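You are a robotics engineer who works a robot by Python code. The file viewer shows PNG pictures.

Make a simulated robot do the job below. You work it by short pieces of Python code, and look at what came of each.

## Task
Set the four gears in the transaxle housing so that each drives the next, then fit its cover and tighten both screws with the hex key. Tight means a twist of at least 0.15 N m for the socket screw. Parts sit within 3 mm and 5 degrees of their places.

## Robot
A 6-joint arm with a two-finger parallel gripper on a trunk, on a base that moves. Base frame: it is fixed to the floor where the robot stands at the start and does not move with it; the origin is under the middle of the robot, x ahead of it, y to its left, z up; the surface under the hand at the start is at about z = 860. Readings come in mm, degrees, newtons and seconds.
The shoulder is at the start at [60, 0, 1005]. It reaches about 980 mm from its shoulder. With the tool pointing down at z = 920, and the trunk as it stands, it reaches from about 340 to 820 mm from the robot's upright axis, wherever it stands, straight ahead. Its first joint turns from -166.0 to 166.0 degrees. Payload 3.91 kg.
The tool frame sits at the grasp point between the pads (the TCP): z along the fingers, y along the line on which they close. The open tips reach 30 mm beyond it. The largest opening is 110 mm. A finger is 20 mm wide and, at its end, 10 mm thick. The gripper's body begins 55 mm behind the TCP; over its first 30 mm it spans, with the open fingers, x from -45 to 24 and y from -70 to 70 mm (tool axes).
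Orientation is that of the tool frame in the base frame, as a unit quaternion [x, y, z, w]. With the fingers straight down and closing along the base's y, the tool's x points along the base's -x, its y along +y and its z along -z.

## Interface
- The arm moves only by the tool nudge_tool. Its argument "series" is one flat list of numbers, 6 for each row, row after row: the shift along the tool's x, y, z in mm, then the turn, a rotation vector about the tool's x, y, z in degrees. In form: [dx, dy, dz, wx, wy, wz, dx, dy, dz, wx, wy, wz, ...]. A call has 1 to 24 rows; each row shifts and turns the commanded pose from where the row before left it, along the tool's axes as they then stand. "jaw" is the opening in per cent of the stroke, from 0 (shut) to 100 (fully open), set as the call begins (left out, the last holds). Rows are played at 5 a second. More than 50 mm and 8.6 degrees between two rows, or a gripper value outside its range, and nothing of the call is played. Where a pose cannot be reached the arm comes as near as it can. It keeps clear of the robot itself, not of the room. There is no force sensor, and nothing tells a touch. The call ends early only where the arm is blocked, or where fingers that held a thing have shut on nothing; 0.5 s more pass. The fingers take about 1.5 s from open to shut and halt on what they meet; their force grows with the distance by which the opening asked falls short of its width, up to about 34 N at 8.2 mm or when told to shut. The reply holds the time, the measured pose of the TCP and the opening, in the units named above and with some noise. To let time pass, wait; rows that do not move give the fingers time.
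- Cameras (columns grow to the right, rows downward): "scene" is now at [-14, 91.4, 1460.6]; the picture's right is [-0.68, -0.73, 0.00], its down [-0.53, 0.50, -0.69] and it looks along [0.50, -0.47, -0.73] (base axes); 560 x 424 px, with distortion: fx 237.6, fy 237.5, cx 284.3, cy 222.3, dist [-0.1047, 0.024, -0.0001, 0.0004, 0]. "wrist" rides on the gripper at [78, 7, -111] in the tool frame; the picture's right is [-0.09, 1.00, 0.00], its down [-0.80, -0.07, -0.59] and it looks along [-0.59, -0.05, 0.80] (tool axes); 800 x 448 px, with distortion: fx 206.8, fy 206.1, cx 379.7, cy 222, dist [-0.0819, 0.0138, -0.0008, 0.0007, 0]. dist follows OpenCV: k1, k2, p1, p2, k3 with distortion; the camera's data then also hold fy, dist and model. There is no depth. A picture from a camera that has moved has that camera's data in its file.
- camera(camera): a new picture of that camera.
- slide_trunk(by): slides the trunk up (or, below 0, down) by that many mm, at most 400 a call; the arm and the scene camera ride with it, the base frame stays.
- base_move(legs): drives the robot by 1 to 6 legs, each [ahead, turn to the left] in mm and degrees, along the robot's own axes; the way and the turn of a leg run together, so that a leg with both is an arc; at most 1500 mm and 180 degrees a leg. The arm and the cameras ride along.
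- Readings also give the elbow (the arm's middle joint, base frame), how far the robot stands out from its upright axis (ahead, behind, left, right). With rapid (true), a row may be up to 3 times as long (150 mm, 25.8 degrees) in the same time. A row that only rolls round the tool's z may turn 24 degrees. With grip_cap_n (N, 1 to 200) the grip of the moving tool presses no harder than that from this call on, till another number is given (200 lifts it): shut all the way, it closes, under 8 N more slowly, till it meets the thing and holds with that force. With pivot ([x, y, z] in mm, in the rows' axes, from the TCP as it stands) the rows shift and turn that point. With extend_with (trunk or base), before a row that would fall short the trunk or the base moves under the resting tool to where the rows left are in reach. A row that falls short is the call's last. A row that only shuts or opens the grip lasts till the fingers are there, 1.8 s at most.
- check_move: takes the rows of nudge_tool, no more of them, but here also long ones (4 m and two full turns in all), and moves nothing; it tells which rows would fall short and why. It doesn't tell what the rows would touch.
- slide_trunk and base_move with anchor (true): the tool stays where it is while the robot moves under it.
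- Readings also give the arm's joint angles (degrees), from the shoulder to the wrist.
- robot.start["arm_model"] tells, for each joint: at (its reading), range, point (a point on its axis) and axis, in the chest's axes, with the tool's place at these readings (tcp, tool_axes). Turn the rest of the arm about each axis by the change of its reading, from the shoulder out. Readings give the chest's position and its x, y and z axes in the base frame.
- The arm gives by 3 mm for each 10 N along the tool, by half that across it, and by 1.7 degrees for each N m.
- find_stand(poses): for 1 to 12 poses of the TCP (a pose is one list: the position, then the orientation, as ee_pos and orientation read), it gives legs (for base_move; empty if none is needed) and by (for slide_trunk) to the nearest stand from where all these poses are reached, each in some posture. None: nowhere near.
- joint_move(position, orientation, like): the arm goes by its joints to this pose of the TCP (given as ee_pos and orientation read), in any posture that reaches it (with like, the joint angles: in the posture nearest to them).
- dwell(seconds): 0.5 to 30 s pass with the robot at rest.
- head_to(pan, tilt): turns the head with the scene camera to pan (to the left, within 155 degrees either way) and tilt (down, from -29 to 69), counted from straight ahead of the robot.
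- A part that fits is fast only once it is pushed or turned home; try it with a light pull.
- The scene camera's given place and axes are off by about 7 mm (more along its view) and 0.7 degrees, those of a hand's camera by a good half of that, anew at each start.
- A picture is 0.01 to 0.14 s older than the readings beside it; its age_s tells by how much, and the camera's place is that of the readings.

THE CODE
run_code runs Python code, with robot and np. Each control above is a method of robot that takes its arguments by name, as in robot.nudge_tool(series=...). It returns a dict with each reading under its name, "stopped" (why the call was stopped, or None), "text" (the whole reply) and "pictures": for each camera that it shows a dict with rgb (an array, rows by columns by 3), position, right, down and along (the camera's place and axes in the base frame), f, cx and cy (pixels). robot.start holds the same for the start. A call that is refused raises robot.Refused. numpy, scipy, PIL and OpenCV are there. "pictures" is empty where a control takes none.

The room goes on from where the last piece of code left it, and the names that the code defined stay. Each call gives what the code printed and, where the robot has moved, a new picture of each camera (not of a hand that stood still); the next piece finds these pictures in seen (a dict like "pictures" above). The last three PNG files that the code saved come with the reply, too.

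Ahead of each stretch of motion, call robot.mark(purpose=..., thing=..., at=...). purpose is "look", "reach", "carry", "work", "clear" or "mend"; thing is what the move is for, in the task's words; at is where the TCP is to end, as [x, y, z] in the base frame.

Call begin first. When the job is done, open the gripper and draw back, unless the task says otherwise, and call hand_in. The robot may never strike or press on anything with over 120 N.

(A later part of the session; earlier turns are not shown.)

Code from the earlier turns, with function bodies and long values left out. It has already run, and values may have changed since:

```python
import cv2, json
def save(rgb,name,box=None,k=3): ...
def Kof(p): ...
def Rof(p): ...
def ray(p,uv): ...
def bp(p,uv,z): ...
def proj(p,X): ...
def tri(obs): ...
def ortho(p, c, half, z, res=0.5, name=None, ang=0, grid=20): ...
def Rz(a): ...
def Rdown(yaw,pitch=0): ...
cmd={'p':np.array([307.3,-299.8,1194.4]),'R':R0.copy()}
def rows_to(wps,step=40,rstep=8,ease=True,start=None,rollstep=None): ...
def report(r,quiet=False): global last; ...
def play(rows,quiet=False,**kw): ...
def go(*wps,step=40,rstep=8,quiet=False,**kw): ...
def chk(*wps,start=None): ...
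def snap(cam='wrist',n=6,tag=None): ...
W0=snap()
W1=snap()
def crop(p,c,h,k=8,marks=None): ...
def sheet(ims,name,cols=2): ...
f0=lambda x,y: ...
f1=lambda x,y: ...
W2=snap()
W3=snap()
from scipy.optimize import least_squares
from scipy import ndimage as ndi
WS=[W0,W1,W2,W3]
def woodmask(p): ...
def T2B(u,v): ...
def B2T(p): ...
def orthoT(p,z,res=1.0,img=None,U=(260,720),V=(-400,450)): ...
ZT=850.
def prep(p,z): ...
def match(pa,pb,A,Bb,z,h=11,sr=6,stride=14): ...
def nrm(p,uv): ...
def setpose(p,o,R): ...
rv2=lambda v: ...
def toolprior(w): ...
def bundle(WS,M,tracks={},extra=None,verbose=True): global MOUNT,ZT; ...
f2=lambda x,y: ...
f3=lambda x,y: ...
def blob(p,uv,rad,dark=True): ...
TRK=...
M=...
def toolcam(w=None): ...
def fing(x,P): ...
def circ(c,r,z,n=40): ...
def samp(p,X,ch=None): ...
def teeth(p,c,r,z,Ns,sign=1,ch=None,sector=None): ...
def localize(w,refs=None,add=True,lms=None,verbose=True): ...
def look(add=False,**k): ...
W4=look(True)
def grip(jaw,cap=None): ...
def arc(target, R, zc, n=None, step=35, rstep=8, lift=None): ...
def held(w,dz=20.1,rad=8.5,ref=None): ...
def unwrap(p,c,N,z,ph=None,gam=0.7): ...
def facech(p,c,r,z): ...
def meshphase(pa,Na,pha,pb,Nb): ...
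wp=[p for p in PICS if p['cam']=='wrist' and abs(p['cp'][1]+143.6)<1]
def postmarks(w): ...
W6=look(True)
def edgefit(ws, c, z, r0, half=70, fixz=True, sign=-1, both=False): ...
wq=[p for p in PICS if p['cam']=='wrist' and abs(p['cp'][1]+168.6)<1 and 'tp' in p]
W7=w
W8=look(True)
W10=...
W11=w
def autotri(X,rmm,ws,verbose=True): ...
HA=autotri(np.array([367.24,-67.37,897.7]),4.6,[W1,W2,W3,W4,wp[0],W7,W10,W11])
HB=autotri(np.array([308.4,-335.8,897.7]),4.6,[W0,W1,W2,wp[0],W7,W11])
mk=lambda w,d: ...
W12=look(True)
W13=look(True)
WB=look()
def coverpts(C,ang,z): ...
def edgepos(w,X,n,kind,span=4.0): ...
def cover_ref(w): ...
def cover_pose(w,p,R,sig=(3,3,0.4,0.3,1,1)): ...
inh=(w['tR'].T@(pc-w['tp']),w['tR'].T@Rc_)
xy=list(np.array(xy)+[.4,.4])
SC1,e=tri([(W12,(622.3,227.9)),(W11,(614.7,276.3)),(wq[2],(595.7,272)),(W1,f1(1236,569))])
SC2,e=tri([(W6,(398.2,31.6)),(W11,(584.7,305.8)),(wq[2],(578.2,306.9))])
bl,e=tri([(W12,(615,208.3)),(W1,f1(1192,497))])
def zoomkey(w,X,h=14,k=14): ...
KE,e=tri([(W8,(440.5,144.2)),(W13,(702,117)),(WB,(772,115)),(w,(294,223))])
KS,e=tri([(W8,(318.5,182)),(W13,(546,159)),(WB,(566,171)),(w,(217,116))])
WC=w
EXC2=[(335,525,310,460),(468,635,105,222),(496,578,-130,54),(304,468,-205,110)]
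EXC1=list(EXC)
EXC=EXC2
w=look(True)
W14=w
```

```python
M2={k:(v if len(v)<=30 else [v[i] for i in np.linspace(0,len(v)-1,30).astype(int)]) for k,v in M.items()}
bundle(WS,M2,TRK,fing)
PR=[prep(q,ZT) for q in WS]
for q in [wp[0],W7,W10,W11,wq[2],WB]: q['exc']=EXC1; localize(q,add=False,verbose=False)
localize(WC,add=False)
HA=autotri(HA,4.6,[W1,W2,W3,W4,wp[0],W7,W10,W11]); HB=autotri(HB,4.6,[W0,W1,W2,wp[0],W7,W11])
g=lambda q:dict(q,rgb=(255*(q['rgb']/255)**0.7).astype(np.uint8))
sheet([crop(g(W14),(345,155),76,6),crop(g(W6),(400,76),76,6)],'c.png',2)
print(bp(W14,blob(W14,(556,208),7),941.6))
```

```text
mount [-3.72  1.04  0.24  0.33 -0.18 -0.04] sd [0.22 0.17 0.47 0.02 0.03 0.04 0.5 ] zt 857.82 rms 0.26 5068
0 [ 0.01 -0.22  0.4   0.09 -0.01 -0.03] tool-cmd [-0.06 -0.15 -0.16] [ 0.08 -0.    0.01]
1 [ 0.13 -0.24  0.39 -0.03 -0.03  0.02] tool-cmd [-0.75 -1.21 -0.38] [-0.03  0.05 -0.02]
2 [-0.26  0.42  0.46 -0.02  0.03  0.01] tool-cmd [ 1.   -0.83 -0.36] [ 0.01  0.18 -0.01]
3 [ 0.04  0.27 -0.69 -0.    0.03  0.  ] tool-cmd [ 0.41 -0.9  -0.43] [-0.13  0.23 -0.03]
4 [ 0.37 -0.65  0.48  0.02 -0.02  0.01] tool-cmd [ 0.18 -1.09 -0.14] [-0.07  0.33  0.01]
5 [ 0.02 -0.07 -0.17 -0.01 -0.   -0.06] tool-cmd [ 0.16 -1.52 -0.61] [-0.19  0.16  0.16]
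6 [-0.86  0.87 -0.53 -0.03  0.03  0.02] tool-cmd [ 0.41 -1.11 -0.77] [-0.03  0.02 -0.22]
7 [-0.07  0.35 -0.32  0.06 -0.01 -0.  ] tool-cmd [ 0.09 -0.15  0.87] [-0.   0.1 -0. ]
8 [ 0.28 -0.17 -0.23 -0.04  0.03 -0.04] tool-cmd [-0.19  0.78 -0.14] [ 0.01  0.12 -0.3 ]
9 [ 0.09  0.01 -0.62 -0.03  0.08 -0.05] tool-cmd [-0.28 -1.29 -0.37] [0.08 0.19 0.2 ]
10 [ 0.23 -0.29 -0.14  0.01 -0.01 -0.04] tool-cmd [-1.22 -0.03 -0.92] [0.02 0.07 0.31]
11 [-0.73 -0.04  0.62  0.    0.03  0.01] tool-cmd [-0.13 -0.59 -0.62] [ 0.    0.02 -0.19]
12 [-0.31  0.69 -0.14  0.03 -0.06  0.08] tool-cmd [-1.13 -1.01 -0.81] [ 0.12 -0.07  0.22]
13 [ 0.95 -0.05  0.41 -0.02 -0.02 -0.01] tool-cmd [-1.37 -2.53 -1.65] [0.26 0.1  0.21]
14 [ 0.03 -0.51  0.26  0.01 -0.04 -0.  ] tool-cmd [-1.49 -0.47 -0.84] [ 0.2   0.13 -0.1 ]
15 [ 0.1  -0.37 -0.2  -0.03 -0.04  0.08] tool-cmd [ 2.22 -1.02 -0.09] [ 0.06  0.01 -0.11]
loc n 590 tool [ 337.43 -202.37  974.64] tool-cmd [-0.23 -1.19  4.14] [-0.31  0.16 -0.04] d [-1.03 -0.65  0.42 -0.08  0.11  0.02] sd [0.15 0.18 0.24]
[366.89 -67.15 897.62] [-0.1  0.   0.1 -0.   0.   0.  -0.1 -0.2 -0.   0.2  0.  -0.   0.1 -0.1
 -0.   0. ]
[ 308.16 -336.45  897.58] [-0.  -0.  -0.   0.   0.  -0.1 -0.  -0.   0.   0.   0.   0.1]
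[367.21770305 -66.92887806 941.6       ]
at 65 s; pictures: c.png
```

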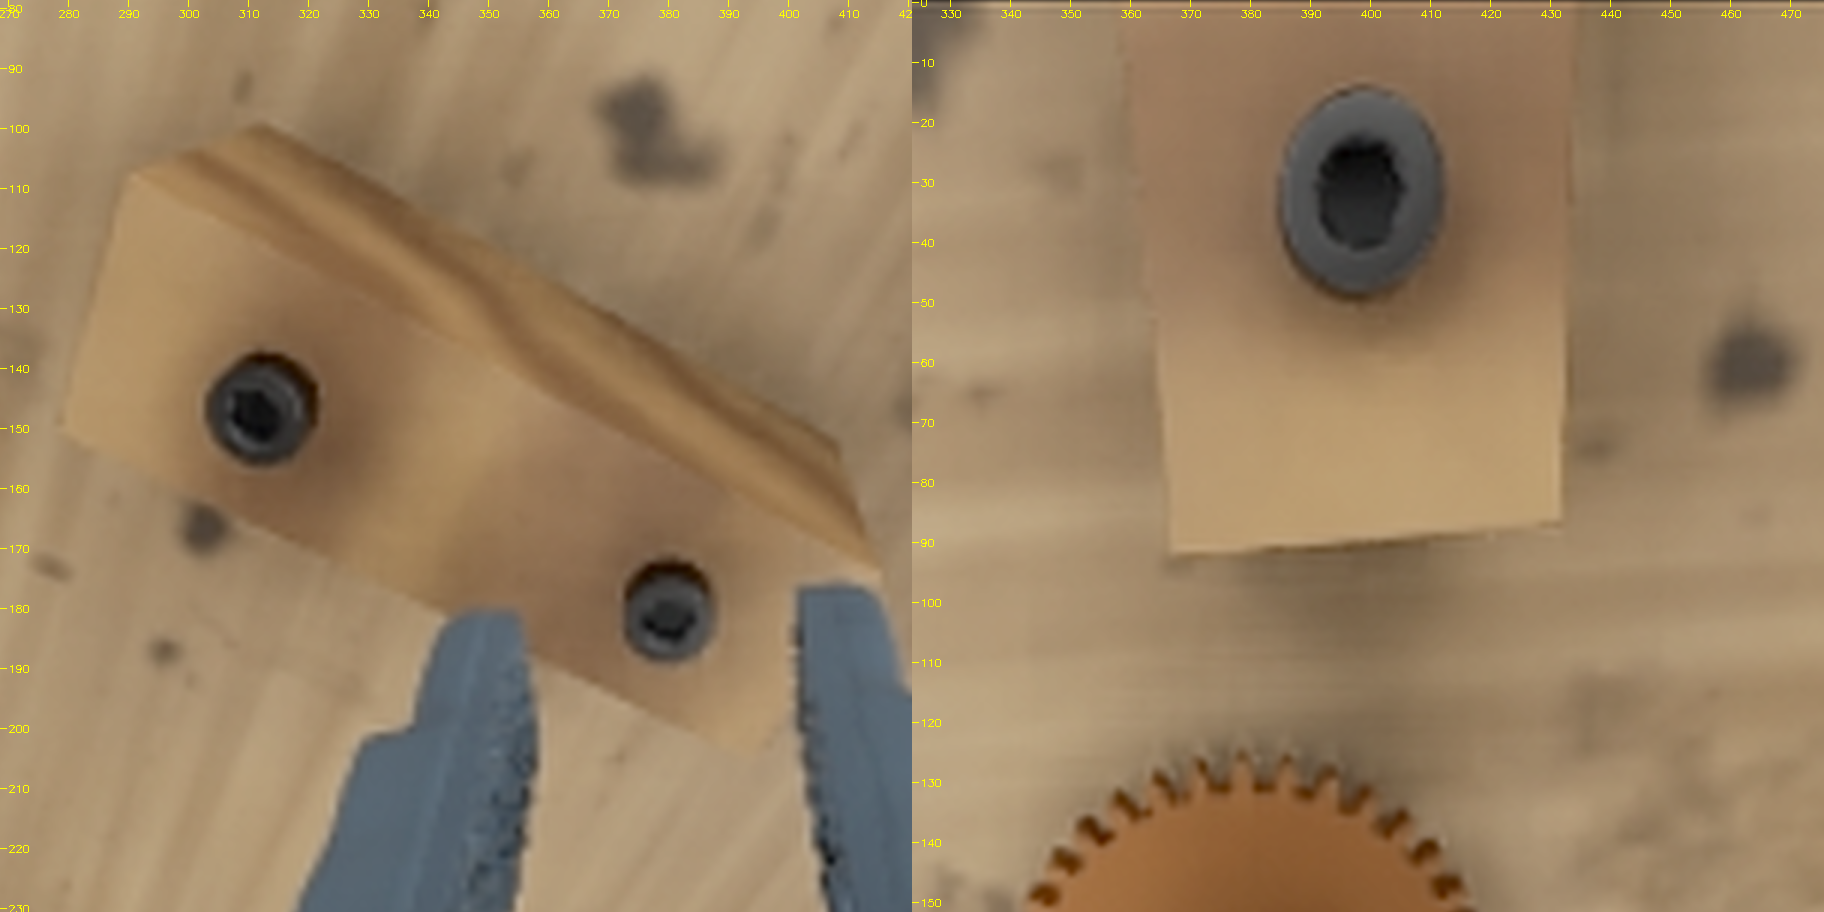

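```python
print(tri([(W14,(289.8,107.8)),(W6,(366.7,92))])); print(tri([(W14,(278.3,150.3)),(W6,(432,86.3))])); print(tri([(W14,(415.5,174)),(W12,(615,208.3))]))
SC1,e=tri([(W14,(379.9,181.9)),(W12,(622.3,227.9)),(W11,(614.7,276.3)),(wq[2],(595.7,272)),(W1,f1(1236,569))]); print(SC1,e)
SC2,e=tri([(W14,(311.3,147.6)),(W6,(398.2,31.6)),(W11,(584.7,305.8)),(wq[2],(578.2,306.9))]); print(SC2,e)
print(bp(W14,(379.9,181.9),925.8),W14['tp'])
```

```text
(array([ 587.18027858, -119.21868845,  918.52409993]), [array([-0.1, -0.2]), array([ 0.1, -0.3])])
(array([602.48717971, -85.90066656, 915.99177574]), [array([0.1, 0.1]), array([-0.1,  0.2])])
(array([487.50488485, -75.05511554, 917.70534146]), [array([0., 0.]), array([-0.,  0.])])
[516.86971144 -68.4859725  925.56396381] [array([0.6, 0.3]), array([-0.3, -0.1]), array([-0. ,  0.2]), array([-0.3, -0.4]), array([0.2, 0.4])]
[572.04114421 -92.889538   925.61981479] [array([-0.3,  0.3]), array([-0.4, -0.2]), array([0.3, 0.3]), array([-0.5, -0.4])]
[517.37374802 -68.87593786 925.8       ] [518.21826598 -69.63974203 971.91012621]
at 65 s; pictures: none, as the robot has not moved
```

```python
SC1=np.array([517.3,-68.8,925.7])
r=go(([515.2,-67.9,957],None,8),([515.2,-67.9,950],None,7))
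w=look(); print('screw in tool',(w['tR'].T@(SC1-w['tp'])).round(2)); wa=w
r=grip(0,12)
w=look(); wb=w; ZG=w['tp'][2]
ims=[crop(g(q),(379,190),30,9) for q in (wa,wb)]
if 9<r['opening']<15:
    robot.mark(purpose='carry',thing='first screw',at=[HA[0],HA[1],985])
    r=go(([515.2,-67.9,958],None,8),([515.2,-67.9,1020],None,16))
    w=look(); ims.append(crop(g(w),(379,180),30,9,proj(w,[w['tp']+w['tR']@[0,0,z] for z in range(24,100,10)])))
sheet(ims,'c.png',3)
```

```text
t 65.9 cmd [515.2 -67.9 950. ] err [ 1.  -1.4  0.2] rot [ 0.16  0.01 -0.18] open 32.9 q [8.6, 18.1, 0.0, 113.6, 0.2, 48.2, -108.6] 
loc n 480 tool [516.9  -69.19 950.16] tool-cmd [ 1.7  -1.29  0.16] [ 0.08 -0.05 -0.18] d [ 1.17 -0.26 -0.23  0.   -0.02  0.02] sd [0.07 0.09 0.07]
screw in tool [-0.28 -0.44 24.46]
t 67.8 cmd [515.2 -67.9 950. ] err [ 1.3 -1.4  0.2] rot [ 0.    0.   -0.18] open 12.3 q [8.6, 18.1, 0.0, 113.5, 0.1, 48.3, -108.5] 
loc n 489 tool [517.17 -69.2  950.19] tool-cmd [ 1.97 -1.3   0.19] [-0.02 -0.03 -0.15] d [ 1.09 -0.22 -0.24  0.03 -0.01  0.03] sd [0.07 0.09 0.07]
t 69.3 cmd [ 515.2  -67.9 1020. ] err [-0.8 -0.6 -1.7] rot [-0.01  0.16 -0.18] open 12.3 q [8.5, 12.6, 0.0, 109.1, 0.1, 58.2, -108.4] 
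loc n 782 tool [ 513.9   -68.28 1019.15] tool-cmd [-1.3  -0.38 -0.85] [-0.03 -0.01 -0.15] d [-0.32  0.    0.64  0.   -0.04  0.02] sd [0.09 0.12 0.07]
at 69 s; pictures: scene, wrist, c.png
```

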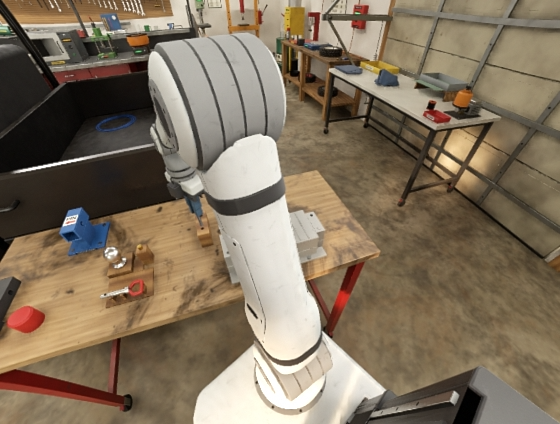

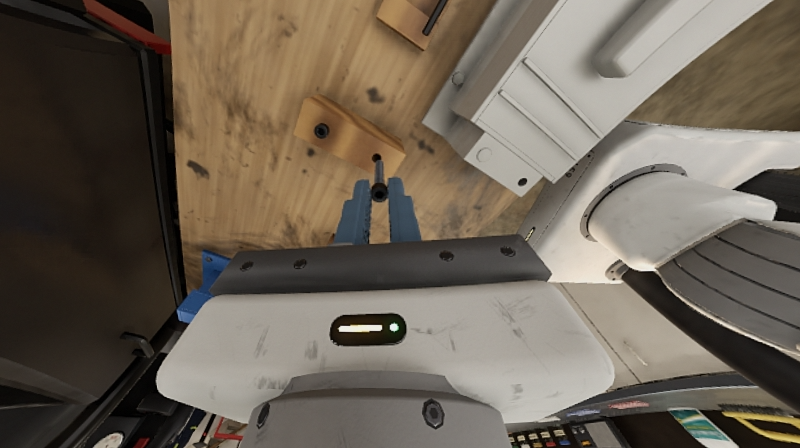

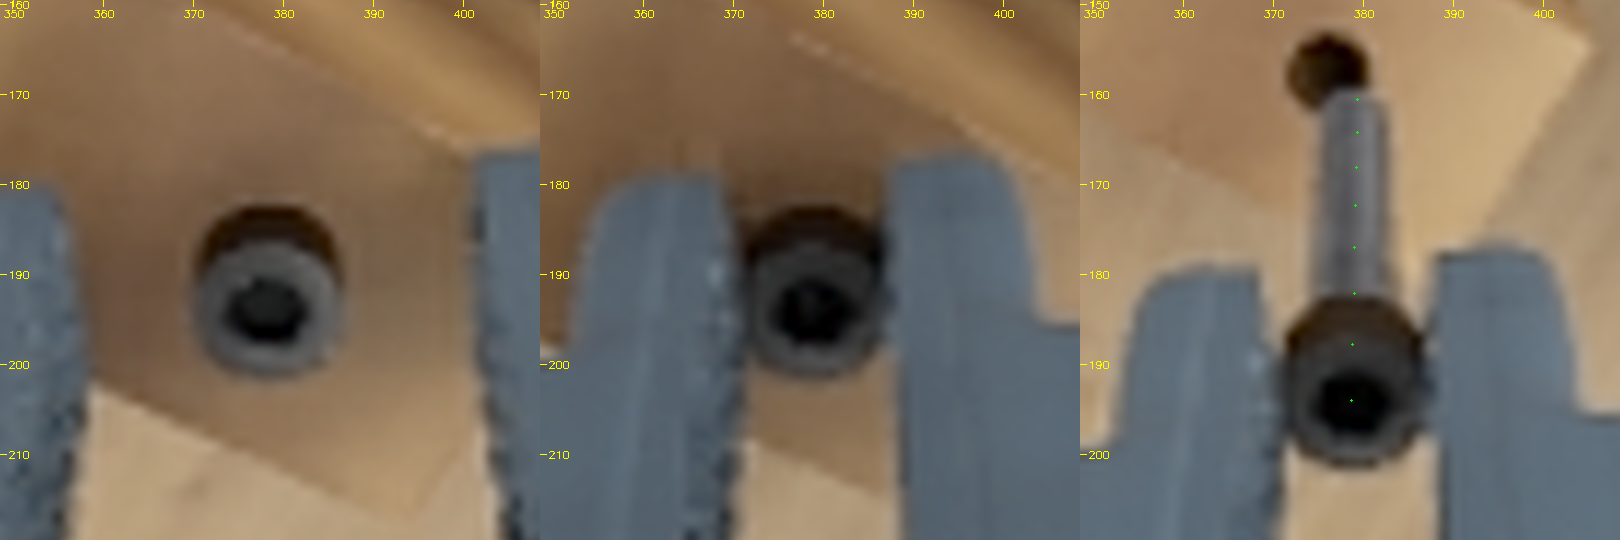

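```python
ZC=941.6
r=go(*arc([HA[0]+.8,HA[1]+.3,1034.5],Rdown(152),1048,step=35,rstep=8.4))
w=look()
def tipinfo(w,H,L=87.5):
    tip=w['tp']+w['tR']@[-0.2,0.1,L]; print('tip',tip.round(2),'off',(tip[:2]-H[:2]).round(2)); return tip
tip=tipinfo(w,HA)
sheet([crop(g(w),(379,175),30,14,proj(w,np.vstack([circ(HA,4.5,ZC,24),circ(tip,3.3,tip[2],12)])))],'c.png',1)
```

```text
t 71.6 cmd [ 367.7  -66.8 1034.5] err [-1.2  0.4  0.3] rot [-0.06 -0.22 -0.13] open 12.3 q [12.4, -8.1, 0.0, 130.5, 0.0, 57.4, -164.2] 
loc n 537 tool [ 367.26  -68.15 1034.68] tool-cmd [-0.43 -1.31  0.18] [-0.04 -0.3  -0.13] d [ 0.69 -0.97 -0.52  0.05 -0.09 -0.04] sd [0.14 0.12 0.08]
tip [367.5  -68.2  947.18] off [ 0.6  -1.06]
at 72 s; pictures: scene, wrist, c.png
```

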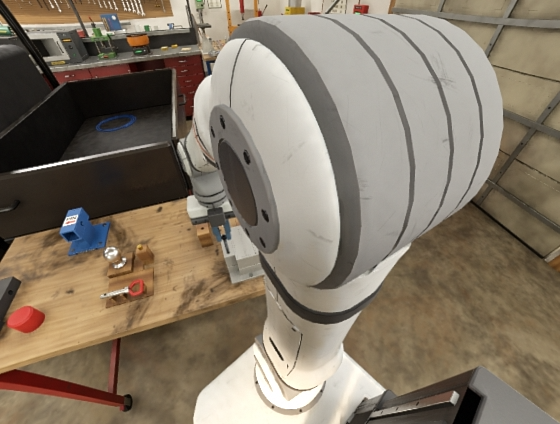

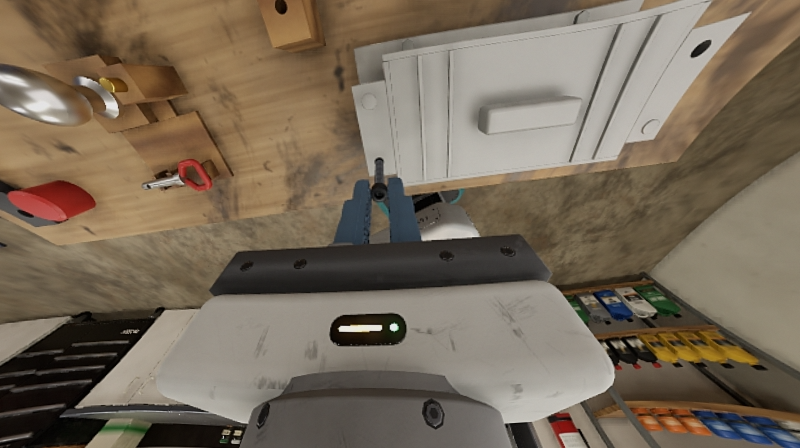

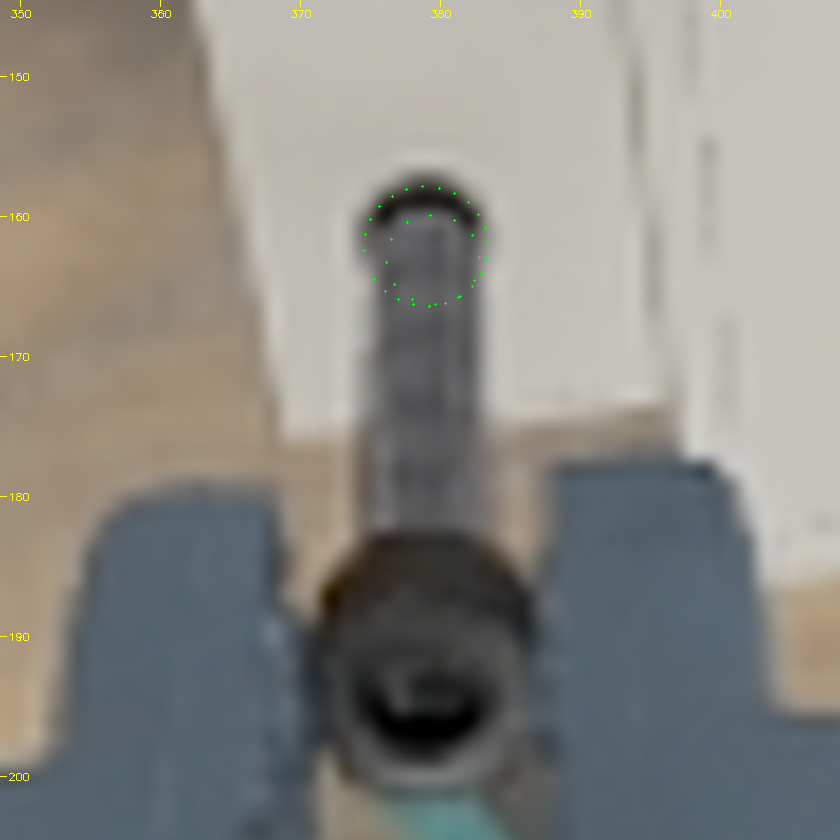

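```python
xy=list(cmd['p'][:2]+[-0.5,0.9])
r=go((xy+[1031],None,4),(xy+[1022],None,3))
w=look(); tip=tipinfo(w,HA); ims=[crop(g(w),(379,180),26,11,proj(w,circ(HA,4.5,ZC,24)))]
sheet(ims,'c.png',1)
```

```text
t 72.8 cmd [ 367.2  -65.9 1022. ] err [ 0.3 -1.1 -0.3] rot [-0.11  0.03 -0.24] open 12.3 q [12.3, -7.1, 0.0, 131.8, 0.0, 55.1, -164.0] 
loc n 518 tool [ 367.46  -67.78 1021.6 ] tool-cmd [ 0.27 -1.84 -0.4 ] [-0.02 -0.19 -0.23] d [ 0.64 -0.25  0.05  0.07 -0.14 -0.  ] sd [0.14 0.12 0.09]
tip [367.53 -67.8  934.1 ] off [ 0.64 -0.66]
at 73 s; pictures: scene, wrist, c.png
```

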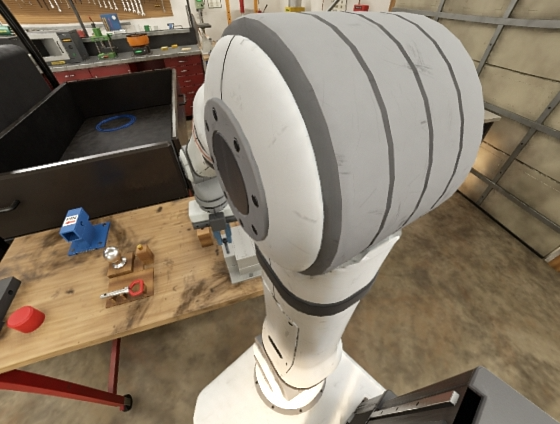

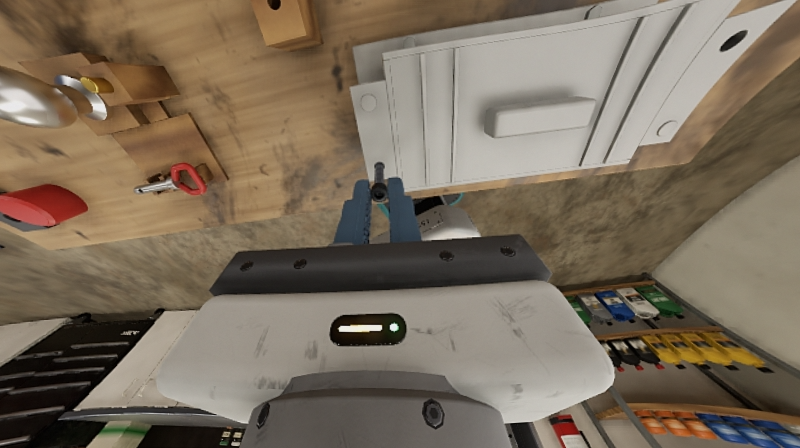

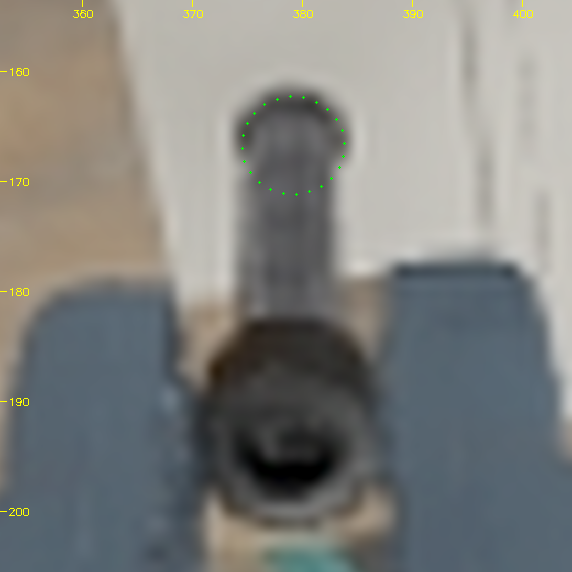

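```python
REFH=w
def headshift(w,ref=None):
    ref=REFH if ref is None else ref
    f=lambda q:cv2.resize(q['rgb'][174:210,362:396].astype(np.float32).mean(2),None,fx=8,fy=8,interpolation=cv2.INTER_CUBIC)
    a,b=np.minimum(f(ref),110),np.minimum(f(w),110); t=a[48:-48,48:-48]; cc=cv2.matchTemplate(b,t,cv2.TM_CCOEFF_NORMED); i,j=np.unravel_index(cc.argmax(),cc.shape)
    print('head shift px',(j-48)/8,(i-48)/8,round(float(cc.max()),2))
r=go((xy+[990],None,8),(xy+[983.5],None,3.3))
w=look(); tip=tipinfo(w,HA); headshift(w); ims=[crop(g(w),(379,185),26,11,proj(w,circ(HA,4.5,ZC,24)))]
if w['tp'][2]-cmd['p'][2]<0.6:
    r=go((xy+[980.5],None,1.5))
    w=look(); tip=tipinfo(w,HA); headshift(w); ims.append(crop(g(w),(379,185),26,11,proj(w,circ(HA,4.5,ZC,24))))
sheet(ims,'c.png',2)
```

```text
t 74.4 cmd [367.2 -65.9 983.5] err [-0.6 -0.4 -0.9] rot [-0.11  0.03 -0.24] open 12.3 q [12.1, -3.7, 0.0, 135.4, 0.0, 48.1, -163.8] 
loc n 498 tool [367.22 -66.63 983.17] tool-cmd [ 0.03 -0.68 -0.33] [-0.06 -0.18 -0.24] d [ 0.74 -0.82  0.33  0.   -0.1   0.01] sd [0.14 0.12 0.18]
tip [367.27 -66.71 895.67] off [0.38 0.44]
head shift px 0.0 -0.125 0.9
t 75.7 cmd [367.2 -65.9 980.5] err [-0.7 -0.5  1. ] rot [-0.03 -0.11  0.23] open 12.1 q [12.2, -3.4, 0.0, 135.7, -0.1, 47.6, -164.4] 
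loc n 499 tool [366.78 -66.97 980.42] tool-cmd [-0.42 -1.03 -0.08] [-0.11 -0.15  0.29] d [ 0.1  -0.58 -0.71 -0.02  0.01 -0.  ] sd [0.14 0.12 0.18]
tip [366.78 -67.14 892.92] off [-0.11  0.01]
head shift px 0.125 -1.125 0.9
at 76 s; pictures: scene, wrist, c.png
```

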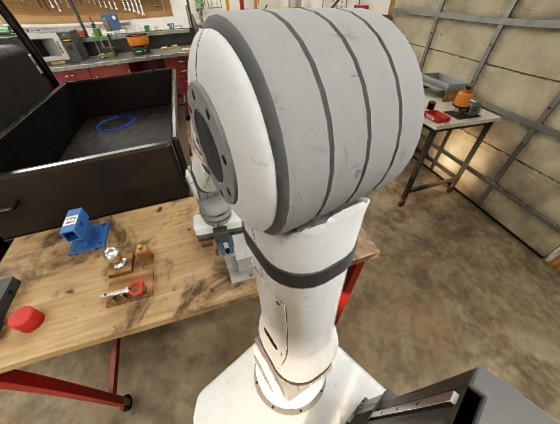

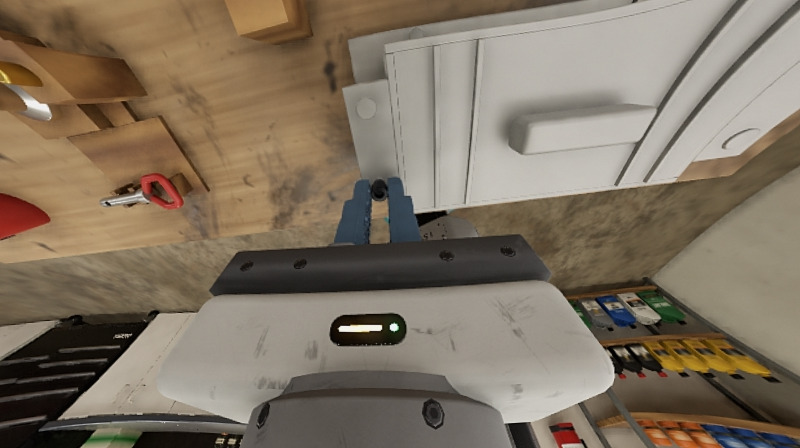

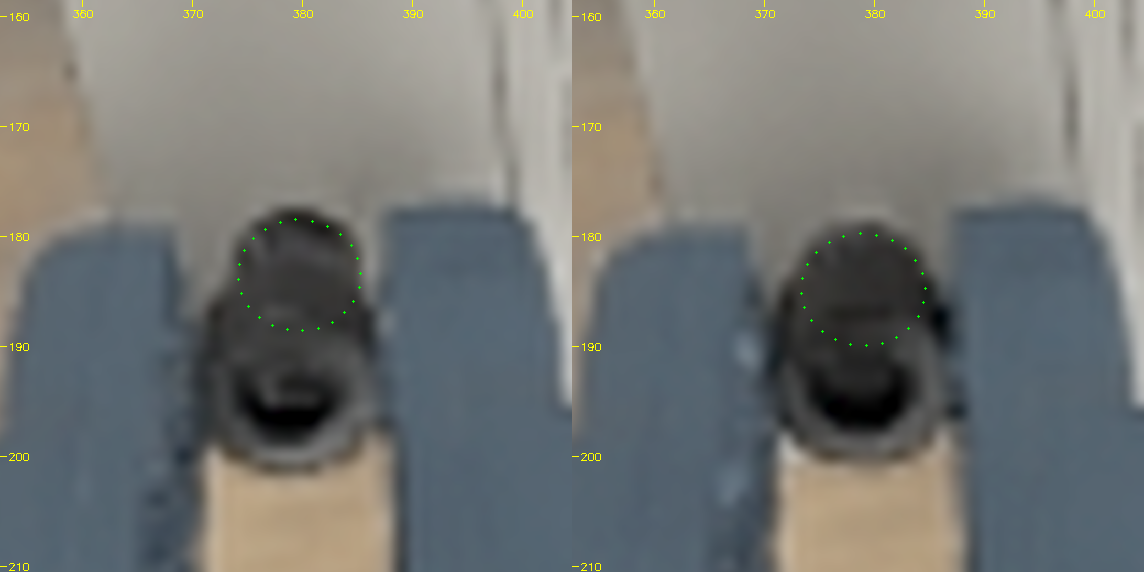

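```python
def rollrows(deg,start=None,rs=24):
    p,R=(cmd['p'].copy(),cmd['R'].copy()) if start is None else start
    n=int(np.ceil(abs(deg)/rs-1e-9)); rows=[]
    for i in range(n):
        R=R@rv2([0,0,deg/n]); rows.append((np.array([0,0,0,0,0,deg/n]),p.copy(),R.copy()))
    return rows
def headview(w,H,z,k=0.06):
    im=ortho(g(w),H[:2],13,z,k,grid=0); n=im.shape[0]; im=im.copy()
    for a in np.radians(np.arange(0,360,15)): cv2.circle(im,(int(round((n-1)/2-6.5*np.sin(a)/k)),int(round((n-1)/2-6.5*np.cos(a)/k))),1,(0,255,0),-1)
    return im
robot.mark(purpose='work',thing='first screw',at=[HA[0],HA[1],975])
w0=w
rows=rows_to([(xy+[979.2],None)]); rows+=rollrows(165,start=rows[-1][1:],rs=23.9)
r=play(rows,grip_cap_n=8); w1=look(); headshift(w1)
r=play(rollrows(165,rs=23.9)); w2=look(); headshift(w2)
sheet([crop(g(q),(379,188),20,11) for q in (w0,w1,w2)]+[headview(q,HA,954.5) for q in (w0,w1,w2)],'c.png',3)
```

```text
t 77.8 cmd [367.2 -65.9 979.2] err [ 0.7 -1.2 -1.2] rot [0.   0.   0.14] open 12.2 q [12.2, -3.1, 0.0, 135.7, -0.2, 47.3, 0.9] 
loc n 513 tool [367.12 -66.99 978.78] tool-cmd [-0.07 -1.05 -0.42] [-0.06 -0.05  0.13] d [-0.24  0.14  0.3  -0.05 -0.02  0.05] sd [0.09 0.09 0.05]
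head shift px 0.125 -0.875 0.83
t 79.5 cmd [367.2 -65.9 979.2] err [-1.6 -1.  -1.4] rot [0.11 0.23 0.18] open 12.5 q [12.3, -2.9, 0.0, 135.6, 0.0, 47.7, 165.5] 
loc n 473 tool [366.86 -67.12 978.18] tool-cmd [-0.34 -1.18 -1.02] [0.11 0.2  0.33] d [ 1.37 -0.49  0.    0.02 -0.07  0.14] sd [0.11 0.13 0.08]
head shift px -0.125 -1.625 0.82
at 80 s; pictures: scene, wrist, c.png
```

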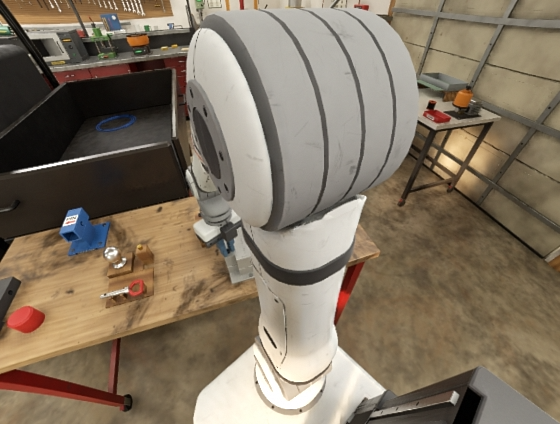

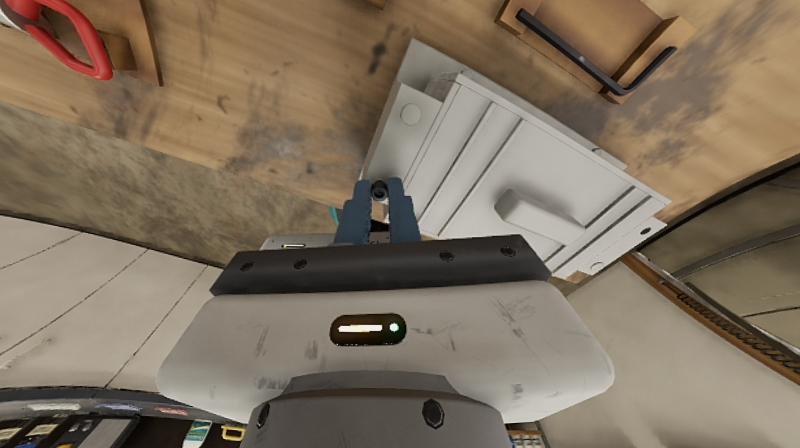

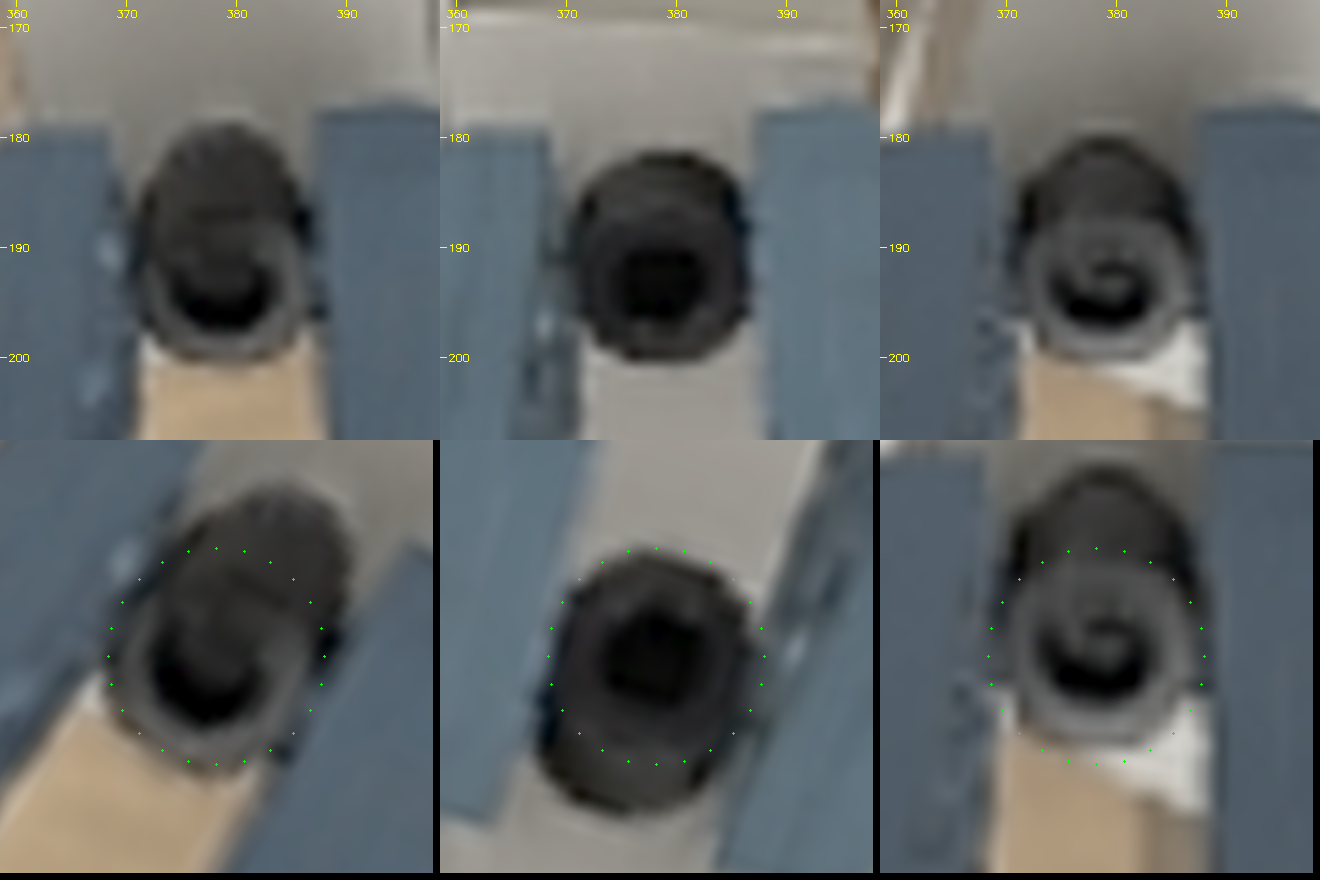

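```python
def headfit(ws,H,z0,fixxy=False,r=6.5,half=75):
    # far rim of the head against a brighter background
    obs=[]
    for w in ws:
        a0=np.degrees(np.arctan2(*(H[:2]-w['position'][:2])[::-1]))
        for a in np.radians(a0+np.arange(-half,half+1,7.5)):
            rr=np.arange(5,9,0.04); X=np.c_[H[0]+rr*np.cos(a),H[1]+rr*np.sin(a),np.full(len(rr),z0)]
            gr=np.gradient(ndi.gaussian_filter1d(samp(w,X),4)); k=gr.argmax()
            if 2<k<len(rr)-3 and gr[k]>0.8: obs.append((w['position'],ray(w,proj(w,X[k]))[0]))
    O=np.array([o for o,d in obs]); D=np.array([d for o,d in obs])
    def f(x):
        P=O+D*((x[2]-O[:,2])/D[:,2])[:,None]
        return np.r_[np.linalg.norm(P[:,:2]-x[:2],axis=1)-x[3],(x[:2]-H[:2])*(10 if fixxy else 0.02),(x[3]-r)*(10 if fixxy else 0.2)]
    so=least_squares(f,np.r_[H[:2],z0,r],loss='soft_l1',f_scale=0.15); print('head',so.x.round(2),len(obs),np.median(abs(so.fun)).round(2)); return so.x
r=grip(21); v0=look()
r=play(rollrows(-165,rs=23.9)); v1=look()
r=play(rollrows(-165,rs=23.9)); v2=look()
x=headfit([v0,v1,v2],HA,952.5); AX=x[:2].copy(); RH=x[3]
for q,z in ((w0,955),(w1,953),(w2,952)): headfit([q],AX,z,True,RH,30)
sheet([crop(g(q),(379,188),20,11) for q in (v0,v1,v2)]+[headview(q,AX,x[2]) for q in (v0,v1,v2)],'c.png',3)
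```

```text
t 80.3 cmd [367.2 -65.9 979.2] err [-0.1 -0.6  0.3] rot [-0.23 -0.12  0.18] open 23.4 q [12.1, -3.3, 0.0, 135.8, -0.3, 47.4, 165.9] 
loc n 472 tool [366.76 -66.79 979.03] tool-cmd [-0.43 -0.85 -0.17] [-0.26 -0.14  0.11] d [ 0.48 -0.27 -0.09  0.03 -0.03 -0.1 ] sd [0.11 0.13 0.08]
t 82.1 cmd [367.2 -65.9 979.2] err [ 0.3 -0.5  0.5] rot [-0.01 -0.11  0.14] open 23.4 q [12.3, -3.3, 0.0, 135.8, 0.2, 47.3, 0.5] 
loc n 503 tool [366.62 -66.51 979.28] tool-cmd [-0.57 -0.57  0.08] [ 0.13 -0.24  0.05] d [ 0.23  0.29  0.25  0.08 -0.1  -0.04] sd [0.09 0.09 0.06]
t 84.2 cmd [367.2 -65.9 979.2] err [ 0.3 -0.6  0.3] rot [-0.22  0.06 -0.02] open 23.4 q [12.1, -3.2, 0.0, 135.7, -0.3, 47.5, -164.0] 
loc n 493 tool [367.08 -67.32 979.27] tool-cmd [-0.11 -1.37  0.07] [-0.23 -0.01  0.05] d [-0.4  -0.46  0.27  0.01 -0.03  0.09] sd [0.14 0.12 0.18]
head [366.82 -67.08 953.83   6.32] 63 0.11
head [366.82 -67.09 955.94   6.32] 9 0.12
head [366.82 -67.08 954.46   6.32] 9 0.06
head [366.82 -67.08 953.68   6.32] 9 0.15
at 84 s; pictures: scene, wrist, c.png
```

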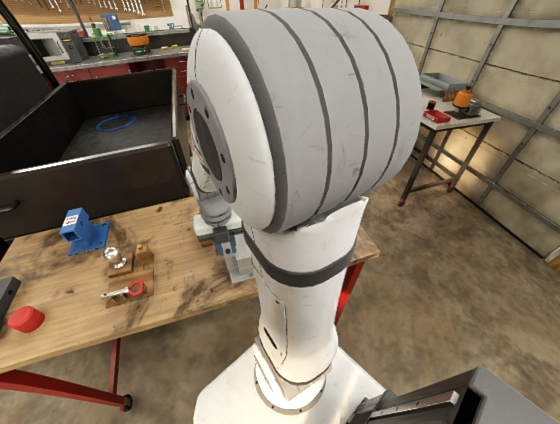

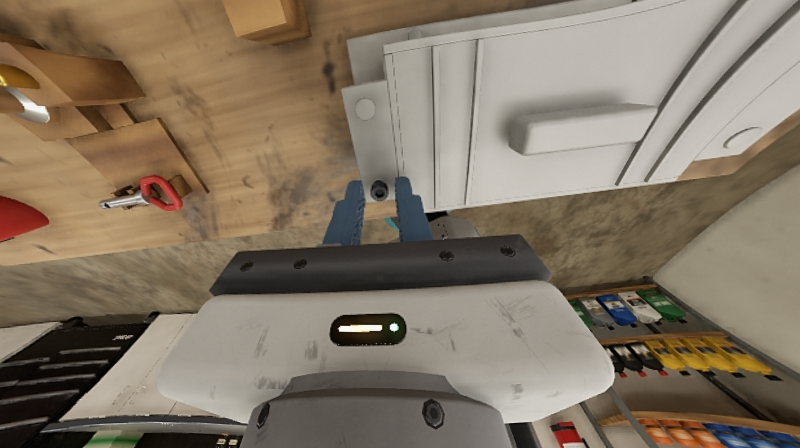

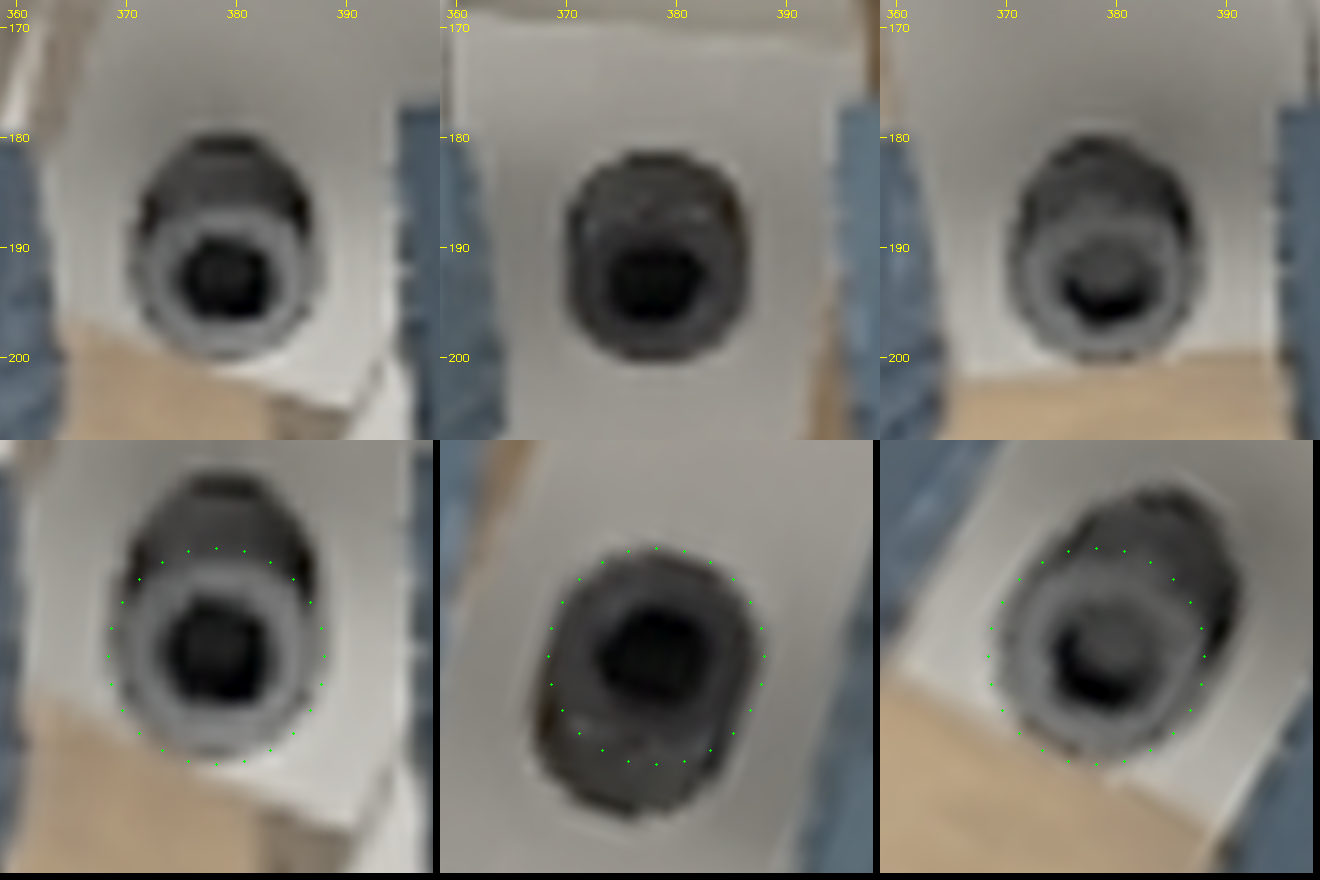

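```python
def hexfit(w,H,z,verbose=False):
    # centre from the dark socket, then the sixth harmonic of its rim
    a=np.linspace(0,2*np.pi,120,endpoint=False); F=0
    for r_ in (3.3,3.6,3.9):
        v=np.log(samp(w,circ(H,r_,z,120)).clip(0)+12); F+=(-v*np.exp(6j*a)).mean()
    return F
def hexang(ws,H,z):
    Fs=[hexfit(w,H,z) for w in ws]; F=sum(Fs)
    print('hex corner',[(round(np.degrees(np.angle(f))/6%60,1),round(abs(f),2)) for f in Fs],'->',round(np.degrees(np.angle(F))/6%60,1)); return np.degrees(np.angle(F))/6%60
hexang([w2,v0,v1,v2],AX,953.8); hexang([w0],AX,955.9); hexang([w1],AX,954.5); hexang([W14,wa,wb],SC1,925.7); hexang([W6,W14],SC2,925.7)
xy=[367.3,-66.1]
r=go((xy+[977.6],None)); r=grip(0,8); w0=look()
rows=rows_to([(xy+[976.6],None)]); rows+=rollrows(330,start=rows[-1][1:],rs=23.9)
r=play(rows); w2=look()
r=grip(21); v0=look()
x=headfit([v0],AX,952,True,RH,70); hexang([w2,v0],AX,x[2])
sheet([crop(g(q),(379,188),20,11) for q in (w0,w2,v0)]+[headview(q,AX,z) for q,z in ((w0,953.8),(w2,x[2]),(v0,x[2]))],'c.png',3)
```

```text
hex corner [(13.8, 0.01), (22.0, 0.04), (29.7, 0.04), (23.5, 0.06)] -> 23.7
hex corner [(55.0, 0.07)] -> 55.0
hex corner [(56.0, 0.09)] -> 56.0
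hex corner [(6.2, 0.1), (7.2, 0.05), (10.8, 0.1)] -> 8.2
hex corner [(55.8, 0.11), (5.6, 0.13)] -> 1.1
t 84.7 cmd [367.3 -66.1 977.6] err [ 0.3 -0.7  0.4] rot [-0.22  0.06 -0.13] open 23.4 q [12.1, -3.0, 0.0, 135.7, -0.3, 47.3, -163.8] 
t 86.4 cmd [367.3 -66.1 977.6] err [ 0.2 -0.9  0. ] rot [-0.22  0.06 -0.13] open 12.4 q [12.1, -2.9, 0.0, 135.7, -0.3, 47.2, -163.8] 
loc n 496 tool [367.45 -67.65 977.36] tool-cmd [ 0.15 -1.55 -0.24] [-0.19  0.01 -0.1 ] d [-0.1  -0.41  0.79  0.05 -0.03  0.06] sd [0.14 0.12 0.18]
t 90.3 cmd [367.3 -66.1 976.6] err [-1.1 -1.4  0.2] rot [ 0.   -0.23  0.18] open 12.4 q [12.3, -3.0, 0.0, 136.0, 0.1, 46.8, 165.4] 
loc n 477 tool [367.28 -67.14 976.36] tool-cmd [-0.02 -1.04 -0.24] [ 0.04 -0.25  0.15] d [ 0.73  0.19 -0.97  0.04 -0.05 -0.06] sd [0.11 0.13 0.08]
t 91.5 cmd [367.3 -66.1 976.6] err [ 0.2 -0.2 -0.3] rot [ 0.   -0.23  0.18] open 23.4 q [12.3, -3.0, 0.0, 135.9, 0.1, 47.0, 165.4] 
loc n 477 tool [367.35 -67.01 977.17] tool-cmd [ 0.05 -0.91  0.57] [ 0.02 -0.23  0.18] d [-0.07 -0.76  0.14  0.01 -0.03 -0.02] sd [0.11 0.13 0.08]
head [366.82 -67.09 952.37   6.32] 19 0.06
hex corner [(1.9, 0.05), (4.6, 0.03)] -> 2.9
at 92 s; pictures: scene, wrist, c.png
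```

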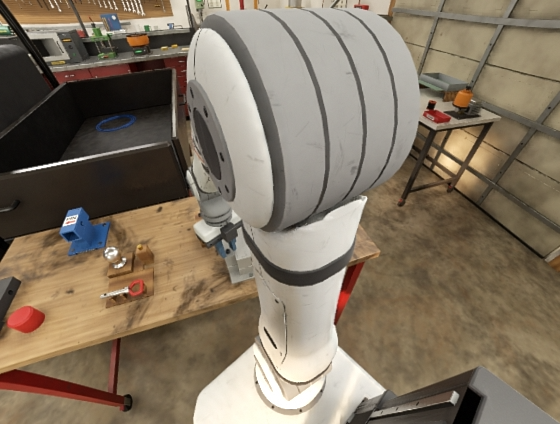

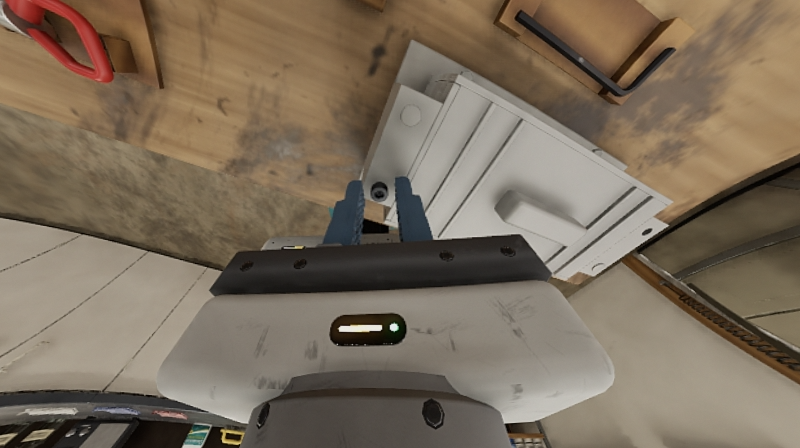

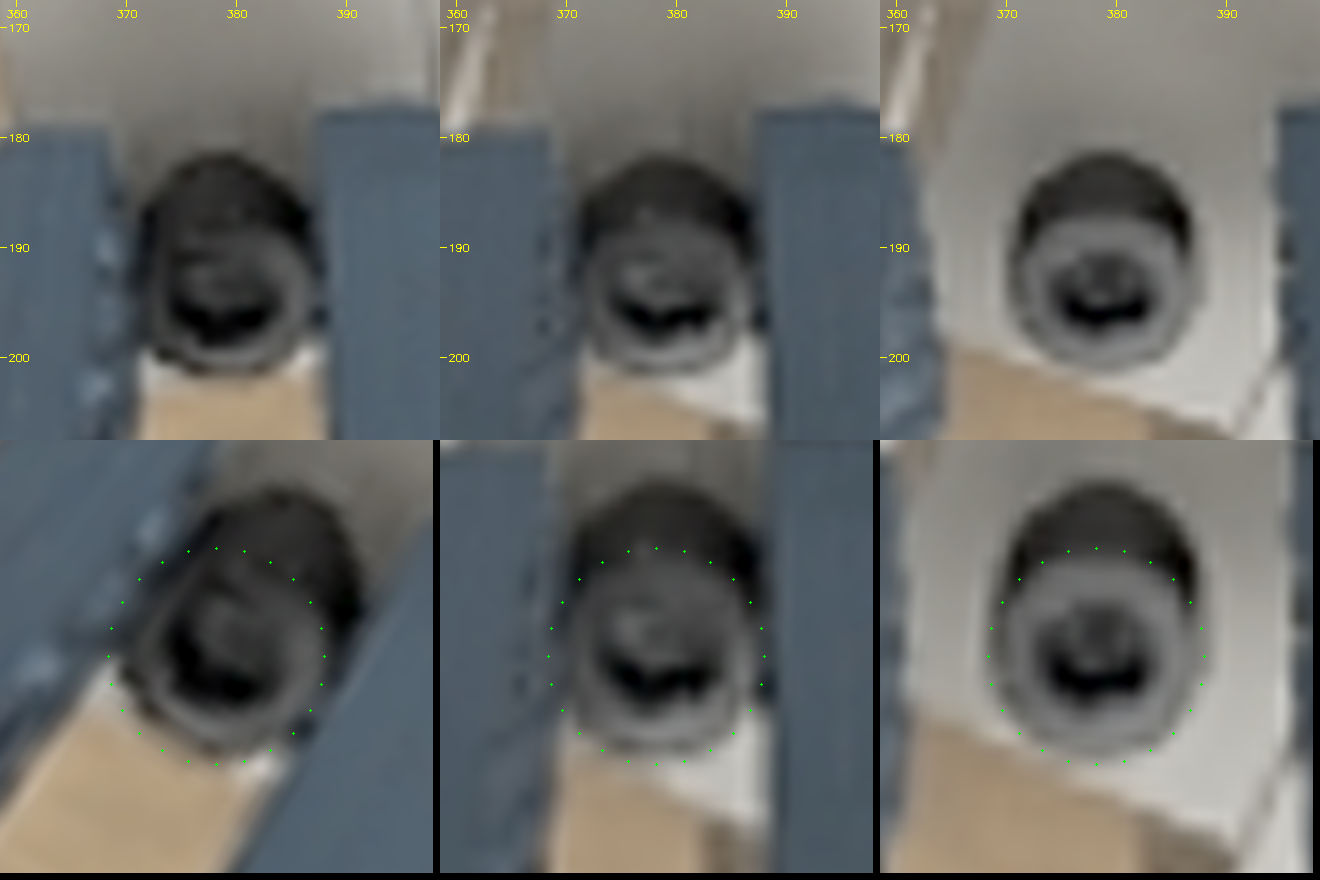

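```python
def stroke(AX,zhead,deg=330,back=330,cap=8,sink=1.1):
    zg=zhead+23.8
    rows=rollrows(-back,rs=23.9); rows+=rows_to([(xy+[zg],None)],start=rows[-1][1:])
    play(rows); va=look(); headfit([va],AX,zhead,True,RH,70); hexang([va],AX,zhead)
    grip(0,cap); wa=look(verbose=False)
    rows=rows_to([(xy+[zg-sink],None)]); rows+=rollrows(deg,start=rows[-1][1:],rs=23.9)
    play(rows); wb=look()
    grip(21); vb=look()
    x=headfit([vb],AX,zhead-sink,True,RH,70); hexang([wb,vb],AX,x[2])
    sheet([crop(g(q),(379,190),17,12) for q in (va,wa,wb,vb)]+[headview(q,AX,z,0.064) for q,z in ((va,zhead),(wa,zhead),(wb,x[2]),(vb,x[2]))],'c.png',4)
    return x[2],(va,wa,wb,vb)
zh,V3=stroke(AX,952.4)
```

```text
t 94.8 cmd [367.3 -66.1 976.2] err [ 0.  -1.3 -0.5] rot [0.06 0.22 0.23] open 23.4 q [12.3, -2.7, 0.0, 135.8, -0.1, 47.1, -164.5] 
loc n 489 tool [367.38 -68.05 976.16] tool-cmd [ 0.08 -1.95 -0.04] [-0.04  0.13  0.25] d [-0.25 -0.57  0.16  0.   -0.02  0.  ] sd [0.14 0.12 0.18]
head [366.82 -67.09 951.9    6.32] 19 0.17
hex corner [(38.9, 0.06)] -> 38.9
t 95.9 cmd [367.3 -66.1 976.2] err [ 0.3 -1.1 -0.9] rot [0.06 0.22 0.34] open 12.5 q [12.3, -2.7, 0.0, 135.8, 0.0, 47.0, -164.6] 
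t 99.4 cmd [367.3 -66.1 975.1] err [-0.9 -1.2 -1.5] rot [ 0.11  0.12 -0.17] open 12.4 q [12.4, -2.6, 0.0, 136.0, 0.2, 46.7, 165.6] 
loc n 465 tool [367.66 -67.15 974.52] tool-cmd [ 0.36 -1.05 -0.58] [ 0.17 -0.08 -0.11] d [ 1.06  0.18  0.48  0.03 -0.09 -0.01] sd [0.11 0.12 0.08]
t 99.9 cmd [367.3 -66.1 975.1] err [-0.9 -1.2 -1.7] rot [ 0.11  0.12 -0.17] open 23.2 q [12.4, -2.6, 0.0, 136.0, 0.2, 46.6, 165.6] 
loc n 462 tool [367.71 -67.15 974.33] tool-cmd [ 0.41 -1.05 -0.77] [ 0.16 -0.07 -0.22] d [ 1.07  0.2   0.48  0.03 -0.08 -0.1 ] sd [0.11 0.13 0.08]
head [366.82 -67.09 951.38   6.32] 19 0.12
hex corner [(22.7, 0.09), (22.9, 0.11)] -> 22.8
at 100 s; pictures: scene, wrist, c.png
```

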